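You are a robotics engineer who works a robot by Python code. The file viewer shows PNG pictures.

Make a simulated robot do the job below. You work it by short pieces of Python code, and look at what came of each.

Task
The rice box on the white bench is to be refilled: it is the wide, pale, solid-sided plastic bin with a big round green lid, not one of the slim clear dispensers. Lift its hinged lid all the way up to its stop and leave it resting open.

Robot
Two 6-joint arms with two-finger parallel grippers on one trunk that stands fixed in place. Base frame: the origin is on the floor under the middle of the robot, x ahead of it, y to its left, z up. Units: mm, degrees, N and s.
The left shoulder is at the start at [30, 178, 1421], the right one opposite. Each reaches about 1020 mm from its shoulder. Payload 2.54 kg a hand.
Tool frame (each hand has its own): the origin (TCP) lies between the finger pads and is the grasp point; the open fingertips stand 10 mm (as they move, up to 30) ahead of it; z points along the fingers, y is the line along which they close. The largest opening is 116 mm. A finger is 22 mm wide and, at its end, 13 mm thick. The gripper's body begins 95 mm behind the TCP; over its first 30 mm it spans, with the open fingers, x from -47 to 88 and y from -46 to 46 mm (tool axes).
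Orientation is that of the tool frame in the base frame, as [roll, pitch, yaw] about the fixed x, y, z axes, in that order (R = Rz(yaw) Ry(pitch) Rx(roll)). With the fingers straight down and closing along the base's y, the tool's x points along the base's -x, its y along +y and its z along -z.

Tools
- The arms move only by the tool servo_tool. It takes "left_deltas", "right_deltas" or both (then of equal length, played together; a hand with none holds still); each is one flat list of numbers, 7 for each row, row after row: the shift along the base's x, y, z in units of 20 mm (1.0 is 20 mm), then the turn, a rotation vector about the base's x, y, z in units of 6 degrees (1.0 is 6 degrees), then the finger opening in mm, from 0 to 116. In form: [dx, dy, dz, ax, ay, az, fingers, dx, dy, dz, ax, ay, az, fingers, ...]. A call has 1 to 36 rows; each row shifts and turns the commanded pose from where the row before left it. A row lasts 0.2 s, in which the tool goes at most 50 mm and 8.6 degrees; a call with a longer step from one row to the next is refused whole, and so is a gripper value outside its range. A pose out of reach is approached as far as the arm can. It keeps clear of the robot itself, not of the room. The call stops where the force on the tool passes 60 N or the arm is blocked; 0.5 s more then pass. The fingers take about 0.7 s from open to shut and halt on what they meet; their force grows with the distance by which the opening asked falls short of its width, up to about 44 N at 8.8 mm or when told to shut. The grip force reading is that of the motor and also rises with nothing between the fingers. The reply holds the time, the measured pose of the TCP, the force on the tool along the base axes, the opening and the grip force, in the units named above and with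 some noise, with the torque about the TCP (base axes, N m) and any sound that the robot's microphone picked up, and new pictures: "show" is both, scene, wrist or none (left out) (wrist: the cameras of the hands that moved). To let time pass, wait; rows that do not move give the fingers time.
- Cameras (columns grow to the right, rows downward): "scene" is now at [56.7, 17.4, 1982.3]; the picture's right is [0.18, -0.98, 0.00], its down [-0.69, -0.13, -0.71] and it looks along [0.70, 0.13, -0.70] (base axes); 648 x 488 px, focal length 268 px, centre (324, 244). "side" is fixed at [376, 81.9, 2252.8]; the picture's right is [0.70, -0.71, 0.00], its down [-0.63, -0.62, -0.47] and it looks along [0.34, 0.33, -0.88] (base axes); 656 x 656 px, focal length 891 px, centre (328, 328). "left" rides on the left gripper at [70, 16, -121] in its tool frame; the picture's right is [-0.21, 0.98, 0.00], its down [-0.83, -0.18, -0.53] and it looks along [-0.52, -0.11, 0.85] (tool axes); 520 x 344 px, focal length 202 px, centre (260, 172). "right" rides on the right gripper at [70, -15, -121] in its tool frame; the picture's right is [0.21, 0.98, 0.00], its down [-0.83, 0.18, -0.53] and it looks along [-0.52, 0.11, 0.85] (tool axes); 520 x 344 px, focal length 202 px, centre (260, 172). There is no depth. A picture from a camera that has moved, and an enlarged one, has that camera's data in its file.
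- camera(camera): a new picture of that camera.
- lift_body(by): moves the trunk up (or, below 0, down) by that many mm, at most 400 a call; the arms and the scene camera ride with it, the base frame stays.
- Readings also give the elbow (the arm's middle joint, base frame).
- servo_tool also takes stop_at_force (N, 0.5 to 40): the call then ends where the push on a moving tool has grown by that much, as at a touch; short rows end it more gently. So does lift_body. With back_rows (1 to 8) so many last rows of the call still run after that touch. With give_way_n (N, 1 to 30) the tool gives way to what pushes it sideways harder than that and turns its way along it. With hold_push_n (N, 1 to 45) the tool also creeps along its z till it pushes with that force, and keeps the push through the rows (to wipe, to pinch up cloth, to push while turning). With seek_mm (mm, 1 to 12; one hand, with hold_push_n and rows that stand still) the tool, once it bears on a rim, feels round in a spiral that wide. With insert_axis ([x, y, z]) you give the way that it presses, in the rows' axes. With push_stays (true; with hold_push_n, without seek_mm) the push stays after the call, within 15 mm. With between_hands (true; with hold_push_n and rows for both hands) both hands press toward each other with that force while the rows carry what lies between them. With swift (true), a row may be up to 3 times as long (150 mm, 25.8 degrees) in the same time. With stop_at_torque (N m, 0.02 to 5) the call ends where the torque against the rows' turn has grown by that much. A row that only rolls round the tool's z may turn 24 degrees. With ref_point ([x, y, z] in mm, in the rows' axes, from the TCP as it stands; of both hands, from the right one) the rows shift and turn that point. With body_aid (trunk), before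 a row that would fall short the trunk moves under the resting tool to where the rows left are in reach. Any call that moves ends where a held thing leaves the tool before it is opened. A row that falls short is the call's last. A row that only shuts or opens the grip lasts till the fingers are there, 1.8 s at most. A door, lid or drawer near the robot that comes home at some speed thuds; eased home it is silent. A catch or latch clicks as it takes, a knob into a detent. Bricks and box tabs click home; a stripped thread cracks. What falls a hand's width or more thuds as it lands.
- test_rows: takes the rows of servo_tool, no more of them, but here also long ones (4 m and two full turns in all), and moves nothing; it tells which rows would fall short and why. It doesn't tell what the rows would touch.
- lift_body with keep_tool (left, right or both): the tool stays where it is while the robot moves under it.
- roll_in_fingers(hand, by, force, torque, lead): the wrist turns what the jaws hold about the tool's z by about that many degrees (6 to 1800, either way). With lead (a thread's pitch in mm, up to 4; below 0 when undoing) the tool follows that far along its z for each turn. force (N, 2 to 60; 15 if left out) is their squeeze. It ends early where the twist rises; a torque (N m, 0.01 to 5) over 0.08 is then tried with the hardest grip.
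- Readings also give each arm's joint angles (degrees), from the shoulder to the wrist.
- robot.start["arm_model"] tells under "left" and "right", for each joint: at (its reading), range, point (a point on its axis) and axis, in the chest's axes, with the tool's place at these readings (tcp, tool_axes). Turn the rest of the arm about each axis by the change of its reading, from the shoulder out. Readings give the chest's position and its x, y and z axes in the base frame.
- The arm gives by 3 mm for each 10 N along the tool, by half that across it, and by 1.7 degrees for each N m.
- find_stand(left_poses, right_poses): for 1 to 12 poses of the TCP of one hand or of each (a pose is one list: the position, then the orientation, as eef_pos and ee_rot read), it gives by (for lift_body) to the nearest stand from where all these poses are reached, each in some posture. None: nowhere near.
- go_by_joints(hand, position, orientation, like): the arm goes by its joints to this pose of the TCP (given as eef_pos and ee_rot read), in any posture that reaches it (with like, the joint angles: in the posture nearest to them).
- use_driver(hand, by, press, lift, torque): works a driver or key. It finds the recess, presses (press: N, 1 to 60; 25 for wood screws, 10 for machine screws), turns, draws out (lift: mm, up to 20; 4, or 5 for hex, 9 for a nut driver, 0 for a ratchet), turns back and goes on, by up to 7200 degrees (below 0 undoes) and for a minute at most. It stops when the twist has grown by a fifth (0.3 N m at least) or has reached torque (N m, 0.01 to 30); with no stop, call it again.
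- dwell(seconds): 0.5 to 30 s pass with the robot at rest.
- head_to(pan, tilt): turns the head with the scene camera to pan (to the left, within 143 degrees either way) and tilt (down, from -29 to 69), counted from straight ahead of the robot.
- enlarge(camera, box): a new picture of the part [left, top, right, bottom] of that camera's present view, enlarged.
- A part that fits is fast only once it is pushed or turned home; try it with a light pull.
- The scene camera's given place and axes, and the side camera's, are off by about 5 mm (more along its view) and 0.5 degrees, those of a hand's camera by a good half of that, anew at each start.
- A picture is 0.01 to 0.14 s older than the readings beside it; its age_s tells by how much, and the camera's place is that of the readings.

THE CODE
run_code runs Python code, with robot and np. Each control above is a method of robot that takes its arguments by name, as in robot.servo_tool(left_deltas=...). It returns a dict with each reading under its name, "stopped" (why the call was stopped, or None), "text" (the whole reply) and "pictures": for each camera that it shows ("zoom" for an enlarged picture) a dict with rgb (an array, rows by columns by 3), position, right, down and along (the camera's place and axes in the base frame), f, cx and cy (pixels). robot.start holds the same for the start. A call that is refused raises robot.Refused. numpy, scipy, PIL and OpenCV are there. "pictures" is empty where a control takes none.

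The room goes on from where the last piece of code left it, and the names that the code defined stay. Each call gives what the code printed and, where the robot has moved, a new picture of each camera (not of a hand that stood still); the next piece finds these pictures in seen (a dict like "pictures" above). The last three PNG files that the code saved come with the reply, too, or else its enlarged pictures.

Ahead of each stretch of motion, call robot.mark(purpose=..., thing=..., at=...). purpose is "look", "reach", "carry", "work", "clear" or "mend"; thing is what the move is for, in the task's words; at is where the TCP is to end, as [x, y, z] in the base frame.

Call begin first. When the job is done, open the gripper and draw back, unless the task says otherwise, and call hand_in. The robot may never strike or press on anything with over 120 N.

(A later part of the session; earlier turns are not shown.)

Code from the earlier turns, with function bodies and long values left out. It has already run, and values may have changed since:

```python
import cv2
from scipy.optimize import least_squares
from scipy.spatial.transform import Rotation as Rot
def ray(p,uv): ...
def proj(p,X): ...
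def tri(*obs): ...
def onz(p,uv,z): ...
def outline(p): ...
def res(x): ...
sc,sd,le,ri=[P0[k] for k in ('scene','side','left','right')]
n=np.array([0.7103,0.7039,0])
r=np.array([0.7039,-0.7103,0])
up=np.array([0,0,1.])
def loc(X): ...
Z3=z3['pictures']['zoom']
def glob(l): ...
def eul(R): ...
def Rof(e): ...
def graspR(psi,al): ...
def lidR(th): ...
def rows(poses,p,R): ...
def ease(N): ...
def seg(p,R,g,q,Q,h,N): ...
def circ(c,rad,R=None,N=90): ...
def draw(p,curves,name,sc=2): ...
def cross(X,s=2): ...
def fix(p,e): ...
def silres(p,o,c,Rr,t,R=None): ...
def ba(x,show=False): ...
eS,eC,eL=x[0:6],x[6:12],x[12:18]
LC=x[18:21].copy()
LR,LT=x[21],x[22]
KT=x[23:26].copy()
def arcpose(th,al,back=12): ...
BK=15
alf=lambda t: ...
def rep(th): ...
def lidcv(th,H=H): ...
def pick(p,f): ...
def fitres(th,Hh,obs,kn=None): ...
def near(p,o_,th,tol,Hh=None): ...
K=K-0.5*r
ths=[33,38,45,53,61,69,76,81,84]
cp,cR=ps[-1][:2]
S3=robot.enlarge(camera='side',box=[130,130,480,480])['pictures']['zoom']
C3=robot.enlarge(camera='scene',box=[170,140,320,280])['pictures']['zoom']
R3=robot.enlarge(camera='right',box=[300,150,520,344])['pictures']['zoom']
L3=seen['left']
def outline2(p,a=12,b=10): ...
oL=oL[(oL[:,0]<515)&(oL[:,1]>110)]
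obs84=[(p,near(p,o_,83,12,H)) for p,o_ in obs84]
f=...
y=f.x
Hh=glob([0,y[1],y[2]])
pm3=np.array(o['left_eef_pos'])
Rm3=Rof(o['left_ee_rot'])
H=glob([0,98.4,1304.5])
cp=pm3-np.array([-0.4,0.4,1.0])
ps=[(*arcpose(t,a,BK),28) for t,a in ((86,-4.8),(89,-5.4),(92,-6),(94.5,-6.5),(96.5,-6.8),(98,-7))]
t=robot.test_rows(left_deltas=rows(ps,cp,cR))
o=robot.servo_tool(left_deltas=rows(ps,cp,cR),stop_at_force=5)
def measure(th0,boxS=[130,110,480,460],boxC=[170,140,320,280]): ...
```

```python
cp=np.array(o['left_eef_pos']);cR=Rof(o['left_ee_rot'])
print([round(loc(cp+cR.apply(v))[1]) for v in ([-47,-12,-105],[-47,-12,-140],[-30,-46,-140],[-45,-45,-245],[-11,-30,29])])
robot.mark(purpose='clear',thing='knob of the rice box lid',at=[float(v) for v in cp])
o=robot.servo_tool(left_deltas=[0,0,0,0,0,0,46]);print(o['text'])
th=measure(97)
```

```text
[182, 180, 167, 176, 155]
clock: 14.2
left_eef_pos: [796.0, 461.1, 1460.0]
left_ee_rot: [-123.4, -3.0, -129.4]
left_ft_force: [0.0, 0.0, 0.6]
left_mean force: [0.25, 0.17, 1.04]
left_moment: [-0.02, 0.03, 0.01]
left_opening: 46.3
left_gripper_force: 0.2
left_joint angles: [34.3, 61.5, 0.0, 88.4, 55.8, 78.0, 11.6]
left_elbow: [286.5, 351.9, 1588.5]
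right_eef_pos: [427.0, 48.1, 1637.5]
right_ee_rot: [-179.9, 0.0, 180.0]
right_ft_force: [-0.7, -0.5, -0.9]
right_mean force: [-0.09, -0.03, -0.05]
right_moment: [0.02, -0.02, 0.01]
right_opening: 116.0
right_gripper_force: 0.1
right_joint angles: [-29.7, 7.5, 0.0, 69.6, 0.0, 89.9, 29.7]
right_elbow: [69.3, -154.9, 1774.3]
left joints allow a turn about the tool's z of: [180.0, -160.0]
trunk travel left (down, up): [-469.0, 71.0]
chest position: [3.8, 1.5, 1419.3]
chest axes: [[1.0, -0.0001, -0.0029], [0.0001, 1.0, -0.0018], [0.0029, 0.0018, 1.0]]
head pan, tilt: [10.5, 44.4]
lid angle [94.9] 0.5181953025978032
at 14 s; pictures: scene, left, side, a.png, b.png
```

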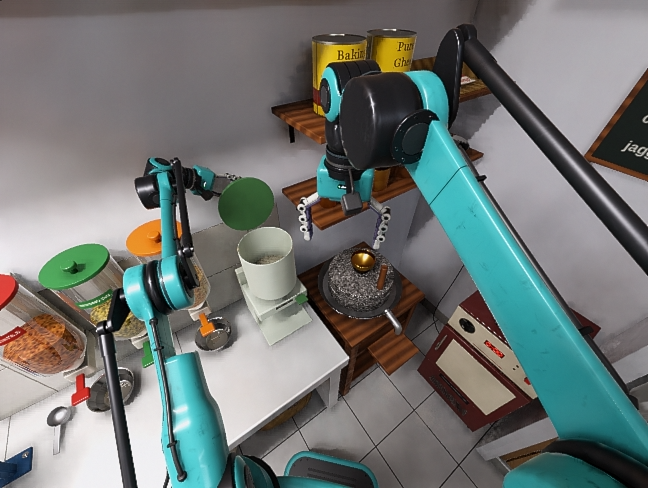

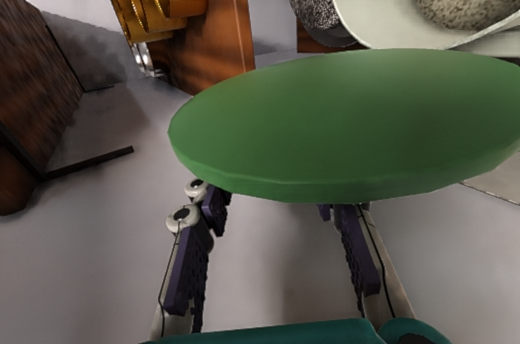

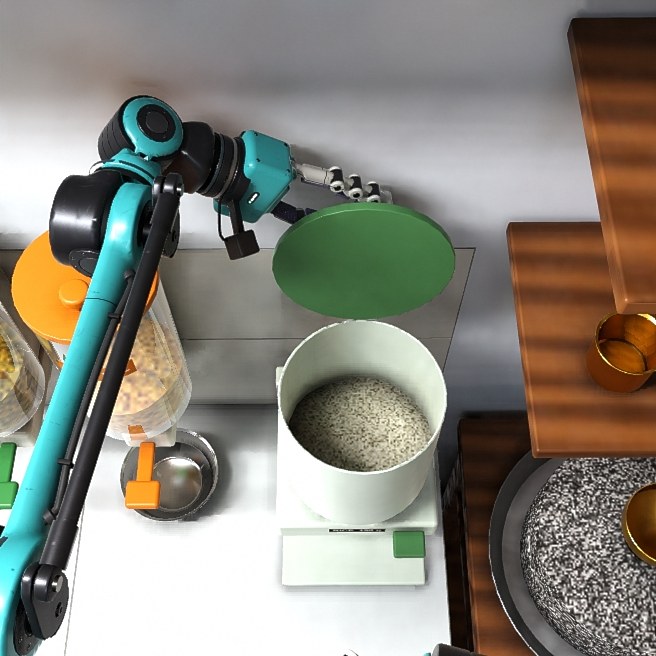

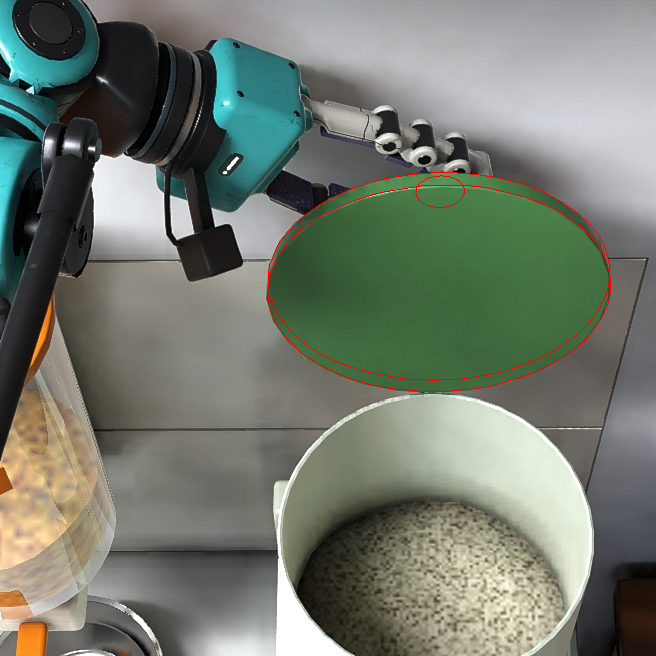

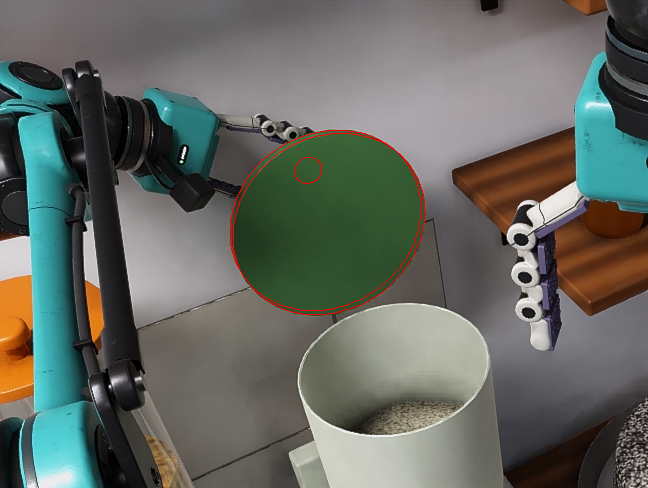

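```python
cp=np.array(o['left_eef_pos']);cR=Rof(o['left_ee_rot'])
nl=lidR(th).apply(up);cl=H+lidR(th).apply(LC-H)
print('gap',[(round((cp+cR.apply([12.3,yy,zz])-cl)@nl,1)) for yy in (-36,36) for zz in (-23,-47,-60)])
P0v=cp+cR.apply([12.3,33,-59])
def wd(u):
    Q=cR*Rot.from_euler('y',-20*u,degrees=True)
    return P0v+n*12*u-Q.apply([12.3,33,-59+108*u]),Q
ps=[(*wd(u),46) for u in ease(10)]
for q,Q,g in ps: print(loc(q),[round(loc(q+Q.apply(v))[1]) for v in ([-47,-12,-105],[-47,-12,-140],[-45,-45,-245],[-11,-40,29])],loc(q+Q.apply([0,0,-245])),loc(q+Q.apply([88,34,-121])))
t=robot.test_rows(left_deltas=rows(ps,cp,cR));print(t['text'])
if 'every row' in t['text']:
    robot.mark(purpose='clear',thing='hinged lid of the rice box',at=[float(v) for v in ps[-1][0]])
    o=robot.servo_tool(left_deltas=rows(ps,cp,cR));print(o['text']);cp,cR=ps[-1][:2]
    th=measure(100)
```

```text
gap [np.float64(15.0), np.float64(12.5), np.float64(11.2), np.float64(13.0), np.float64(10.5), np.float64(9.1)]
[ -15.8  138.2 1461.5] [179, 177, 171, 155] [-219.7  122.3 1596.3] [-125.4   39.6 1503.9]
[ -22.5  139.8 1465.8] [178, 175, 167, 157] [-225.8  117.8 1600.9] [-130.    38.3 1507.2]
[ -33.1  141.4 1472.6] [176, 171, 159, 160] [-234.9  110.  1607.9] [-137.    35.7 1512.2]
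[ -46.1  142.1 1481.3] [171, 165, 148, 162] [-245.8   99.  1616.5] [-145.5   31.2 1518.5]
[ -60.3  141.1 1490.9] [164, 156, 133, 162] [-257.1   85.2 1625.7] [-154.4   24.9 1525.3]
[ -74.1  138.4 1500.4] [155, 145, 117, 161] [-267.3   69.8 1634.5] [-162.6   17.1 1531.8]
[ -86.   134.4 1508.8] [146, 134, 101, 158] [-275.6   54.5 1641.9] [-169.4    8.8 1537.4]
[ -95.1  130.3 1515.4] [137, 124, 88, 155] [-281.5   41.5 1647.4] [-174.3    1.5 1541.6]
[-100.8  127.2 1519.6] [131, 118, 79, 152] [-284.9   32.8 1650.8] [-177.2   -3.5 1544.2]
[-102.7  126.  1521. ] [129, 115, 75, 151] [-286.    29.8 1651.9] [-178.2   -5.3 1545.1]
every row is in reach
clock: 16.8
left_eef_pos: [725.8, 516.0, 1520.9]
left_ee_rot: [-122.5, 8.3, -112.6]
left_ft_force: [0.4, -0.4, 0.3]
left_moment: [0.03, -0.01, 0.02]
left_opening: 46.3
left_gripper_force: 0.2
left_joint angles: [38.7, 36.6, 0.0, 98.7, 52.8, 61.7, 9.7]
left_elbow: [193.2, 309.2, 1703.1]
right_eef_pos: [428.3, 49.5, 1636.9]
right_ee_rot: [-179.9, 0.0, 180.0]
right_ft_force: [0.5, -0.4, -0.6]
right_moment: [-0.01, 0.02, -0.01]
right_opening: 116.0
right_gripper_force: 0.0
right_joint angles: [-29.7, 7.6, 0.0, 69.6, 0.0, 89.9, 29.7]
right_elbow: [69.7, -155.9, 1770.2]
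left joints allow a turn about the tool's z of: [180.0, -160.0]
trunk travel left (down, up): [-469.0, 71.0]
chest position: [3.5, 1.3, 1419.3]
chest axes: [[1.0, 0.0, -0.0027], [0.0, 1.0, -0.0017], [0.0027, 0.0017, 1.0]]
head pan, tilt: [10.5, 44.4]
lid angle [95.] 0.5053853669325008
at 17 s; pictures: scene, left, side, a.png, b.png
```

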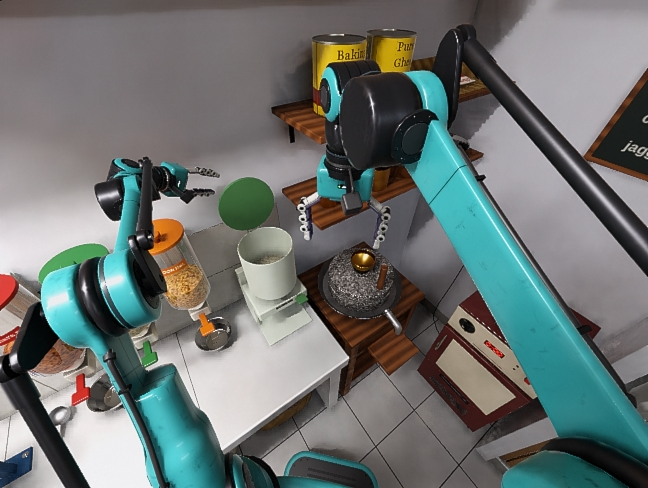

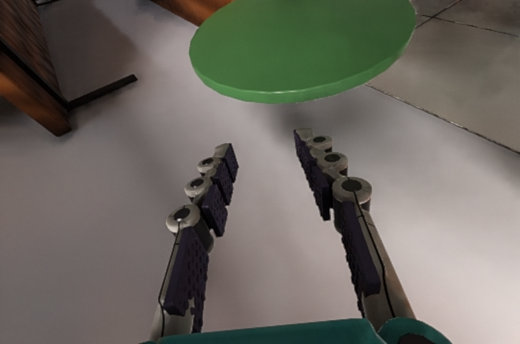

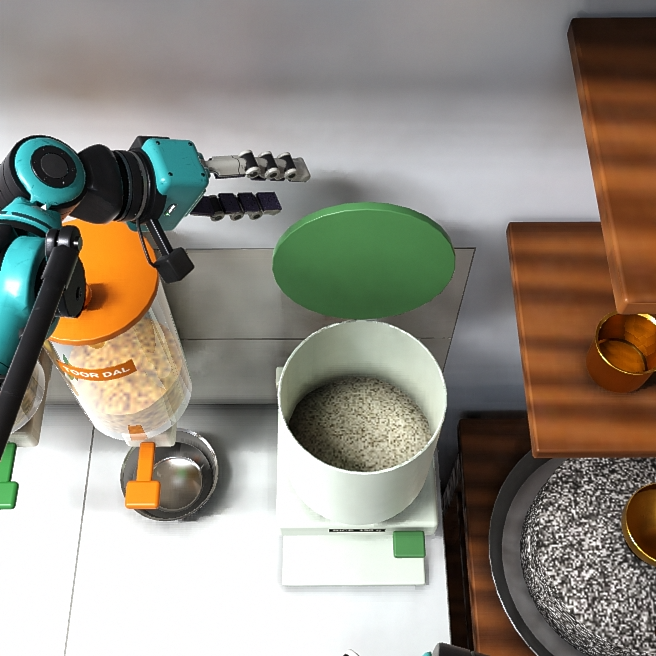

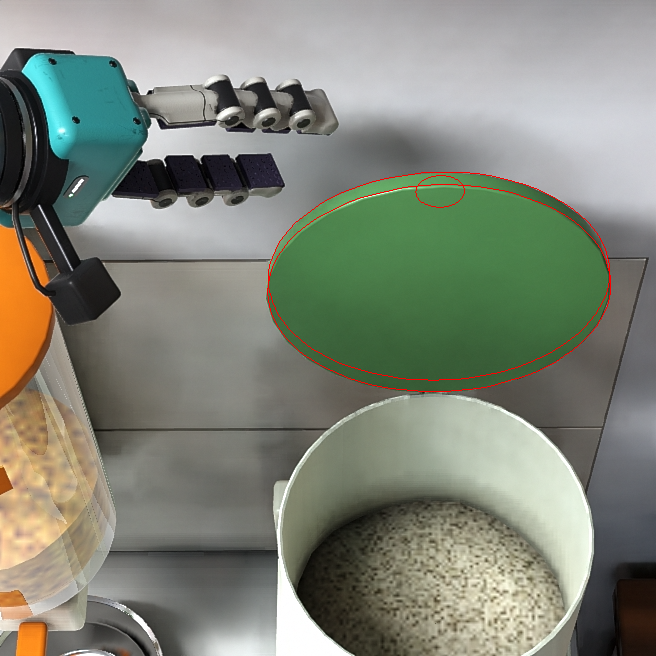

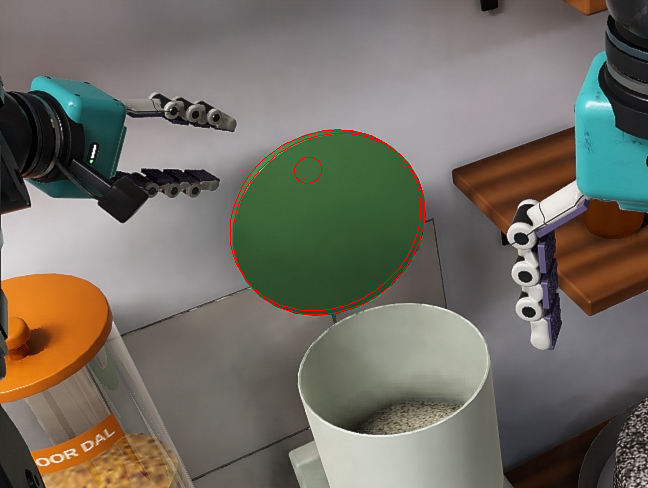

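```python
def under(t,rad=155,rr=-15): return H+rr*r+lidR(t).apply(-n*rad-up*(H[2]-LC[2]+LT))
RP=cR*Rot.from_euler('y',-22,degrees=True)
tipv=np.array([-11,0,28.])
t0=cp+cR.apply(tipv);t3=under(95)-lidR(95).apply(up)*8
t1=t0-n*75;t2=t3-n*32-r*22+up*14
ps=[]
for u in ease(9):
    tp=(1-u)**3*t0+3*u*(1-u)**2*t1+3*u*u*(1-u)*t2+u**3*t3
    Q=cR*Rot.from_euler('y',-22*u,degrees=True);ps.append((tp-Q.apply(tipv),Q,46))
def dlid(X):
    d=X-cl;h=d@nl;ra=np.linalg.norm(d-h*nl);return np.hypot(max(ra-LR,0),max(h,-LT-h,0))
print([round(min(dlid(q+Q.apply([a,b,c])) for a in(-12,12) for b in(-38,-23,23,38) for c in(28,0,-40))) for q,Q,g in ps])
push=[(under(t)-RP.apply(tipv),RP,46) for t in np.arange(93,113.1,1.0)]
t=robot.test_rows(left_deltas=rows(ps+push,cp,cR));print(t['text'])
if 'every row' in t['text']:
    robot.mark(purpose='reach',thing='inner face of the rice box lid',at=[float(v) for v in ps[-1][0]])
    o=robot.servo_tool(left_deltas=rows(ps,cp,cR));cp,cR=ps[-1][:2];print(o['left_eef_pos'],cp,o['left_ft_force'])
    robot.mark(purpose='work',thing='rice box lid, to its stop',at=[float(v) for v in push[12][0]])
    o=robot.servo_tool(left_deltas=rows(push,cp,cR),stop_at_force=4);print(o['text'])
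    th=measure(102)
    print('tip',loc(np.array(o['left_eef_pos'])+Rof(o['left_ee_rot']).apply(tipv)),loc(under(th)))
```

```text
[17, 12, 15, 18, 24, 22, 16, 9, 6]
every row is in reach
[738.1, 416.4, 1470.8] [ 737.2  417.  1469.4] [0.0, 0.4, 0.8]
clock: 20.8
left_eef_pos: [745.5, 423.4, 1468.2]
left_ee_rot: [-118.3, 19.3, -93.5]
left_ft_force: [-1.6, -0.9, 0.7]
left_moment: [0.0, -0.04, 0.01]
left_opening: 46.3
left_gripper_force: 0.0
left_joint angles: [23.9, 26.0, 0.0, 119.0, 30.9, 31.2, 33.3]
left_elbow: [173.7, 241.0, 1740.0]
right_eef_pos: [428.1, 49.5, 1636.9]
right_ee_rot: [-179.9, 0.0, 180.0]
right_ft_force: [0.2, -0.7, -0.4]
right_moment: [0.02, -0.01, -0.01]
right_opening: 116.0
right_gripper_force: 0.2
right_joint angles: [-29.8, 7.8, 0.0, 69.6, -0.1, 90.0, 29.8]
right_elbow: [69.8, -153.7, 1774.2]
left joints allow a turn about the tool's z of: [200.0, -140.0]
trunk travel left (down, up): [-469.0, 71.0]
chest position: [3.6, 0.8, 1419.4]
chest axes: [[1.0, 0.0, -0.0023], [0.0, 1.0, -0.001], [0.0023, 0.001, 1.0]]
head pan, tilt: [10.5, 44.4]
stopped in row 7 (left hand): the force on the tool changed by as much as was asked; the commanded pose now lies on the row's line, as far along as the tool got
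lid angle [95.1] 1.3349120693478511
tip [ -13.6  102.6 1459.3] [ -15.   100.6 1459.9]
at 21 s; pictures: scene, left, side, a.png, b.png
```

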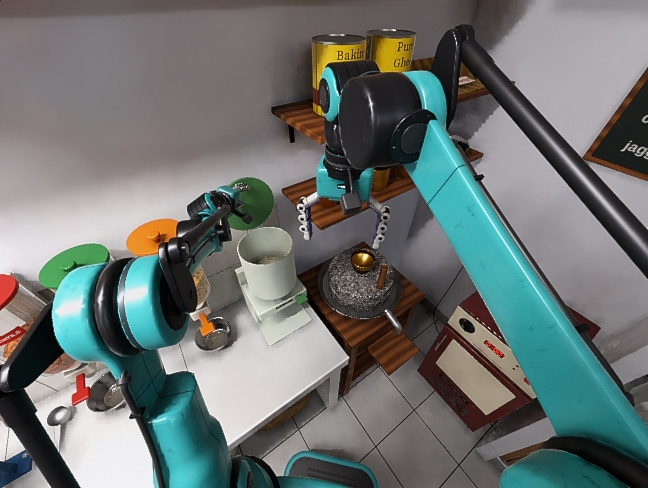

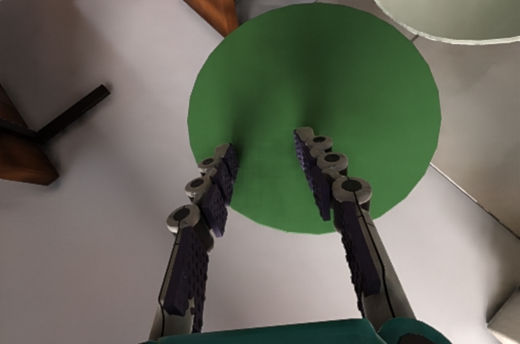

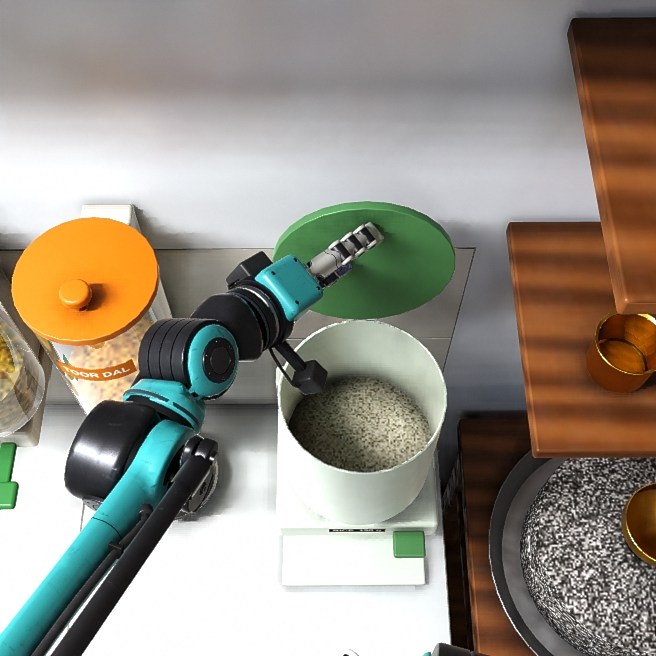

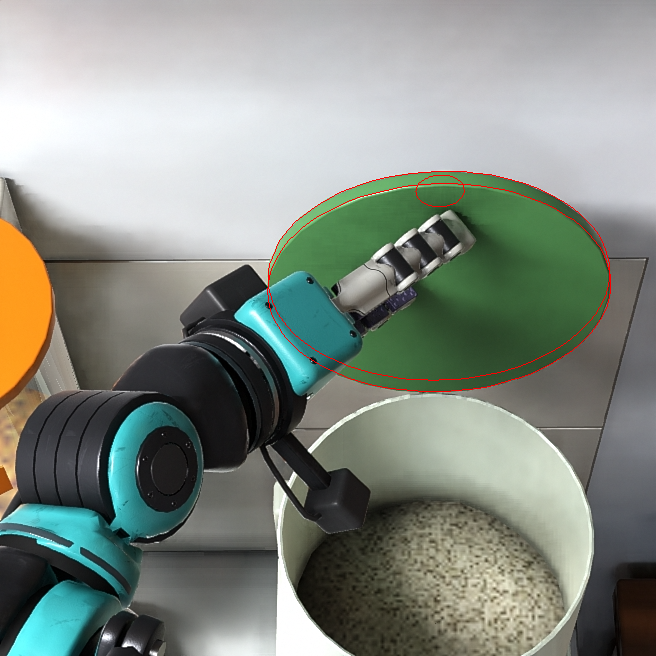

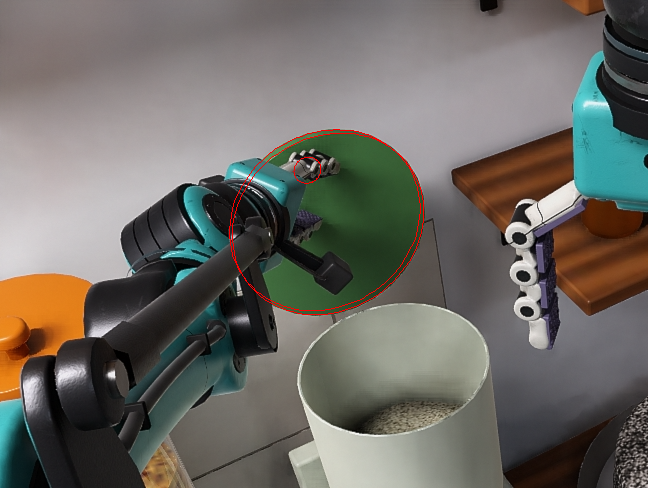

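```python
cp=np.array(o['left_eef_pos']);cR=Rof(o['left_ee_rot'])
q=cp-n*170-r*40+up*100
ps=seg(cp,cR,46,q,cR,116,9)
t=robot.test_rows(left_deltas=rows(ps,cp,cR));print(t['text'])
if 'every row' in t['text']:
    robot.mark(purpose='clear',thing='open lid of the rice box',at=[float(v) for v in q])
    o=robot.servo_tool(left_deltas=rows(ps,cp,cR));print(o['text'])
    th=measure(95)
```

```text
every row is in reach
clock: 22.9
left_eef_pos: [595.8, 331.5, 1569.1]
left_ee_rot: [-118.6, 19.5, -93.2]
left_ft_force: [0.3, -0.5, 0.0]
left_moment: [-0.01, 0.02, -0.01]
left_opening: 114.0
left_gripper_force: 0.0
left_joint angles: [20.0, -7.4, 0.0, 106.1, 24.2, 29.4, 40.8]
left_elbow: [-13.3, 163.1, 1772.6]
right_eef_pos: [428.2, 49.0, 1636.9]
right_ee_rot: [-179.9, 0.0, 180.0]
right_ft_force: [0.0, 0.0, 1.1]
right_moment: [-0.01, 0.01, 0.06]
right_opening: 116.0
right_gripper_force: 0.1
right_joint angles: [-29.7, 8.0, 0.0, 69.6, 0.0, 90.0, 29.7]
right_elbow: [74.1, -151.8, 1772.9]
left joints allow a turn about the tool's z of: [210.0, -130.0]
trunk travel left (down, up): [-469.0, 71.0]
chest position: [2.6, 1.6, 1419.4]
chest axes: [[1.0, 0.0, -0.0019], [0.0, 1.0, -0.0007], [0.0019, 0.0007, 1.0]]
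head pan, tilt: [10.5, 44.4]
lid angle [95.1] 1.0370236932885248
at 23 s; pictures: scene, left, side, a.png, b.png
```

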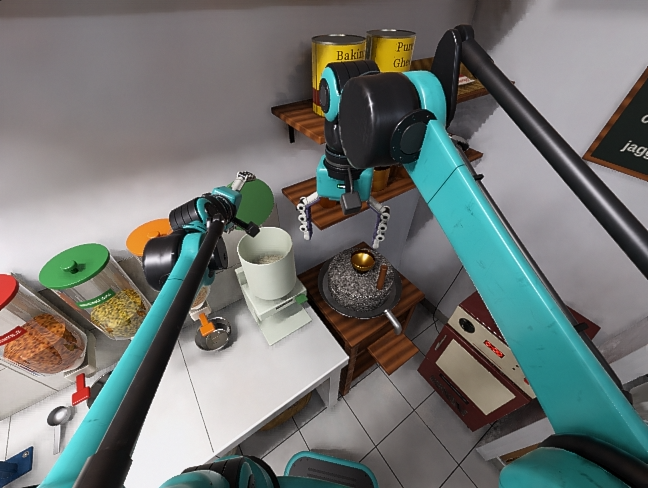

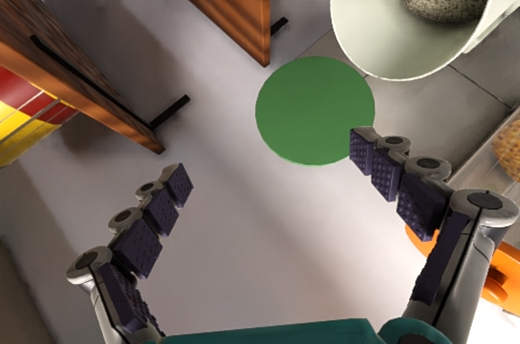

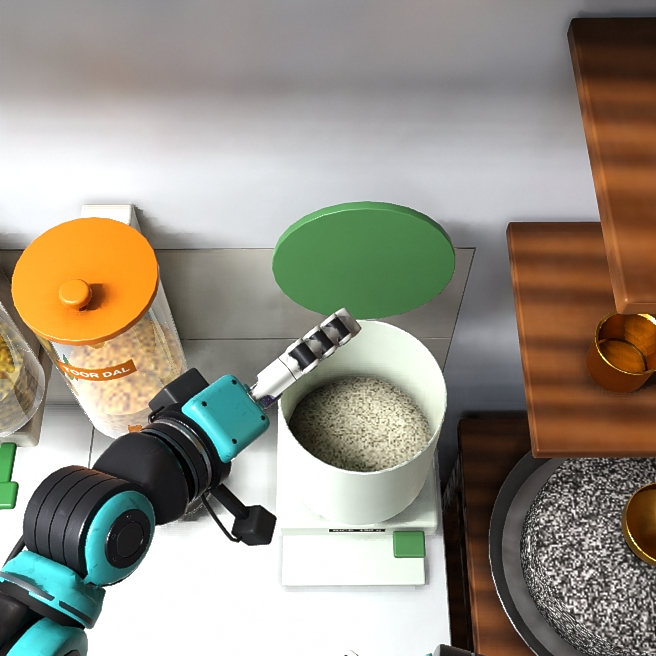

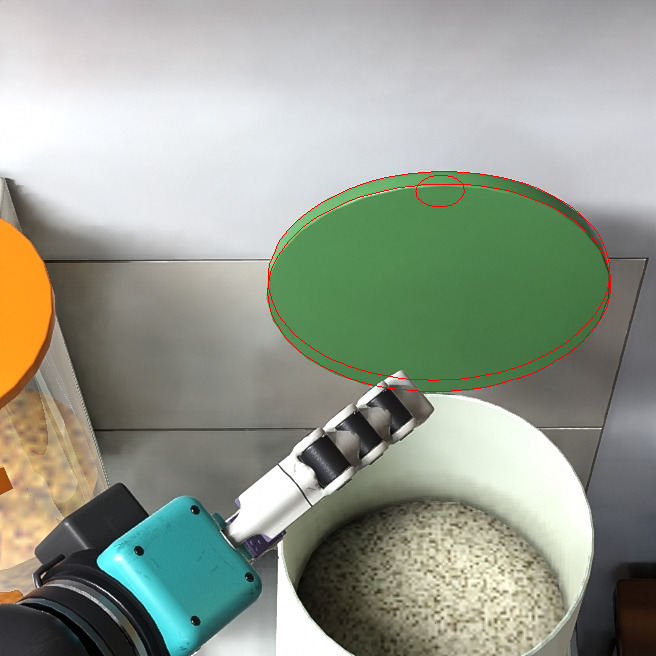

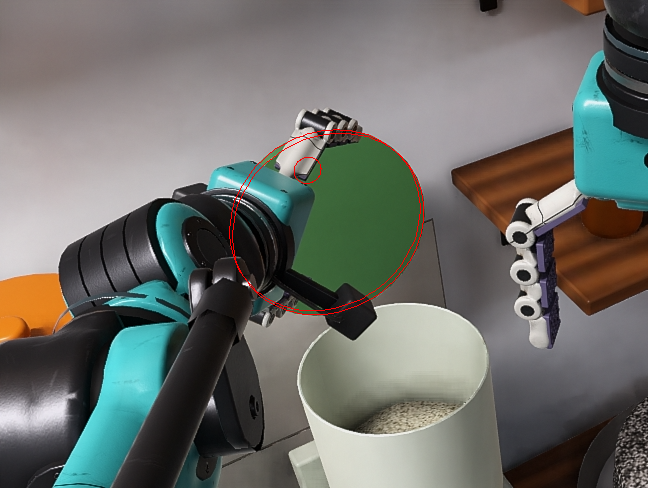

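Request:
hand_in()

```text
Handed in.
```

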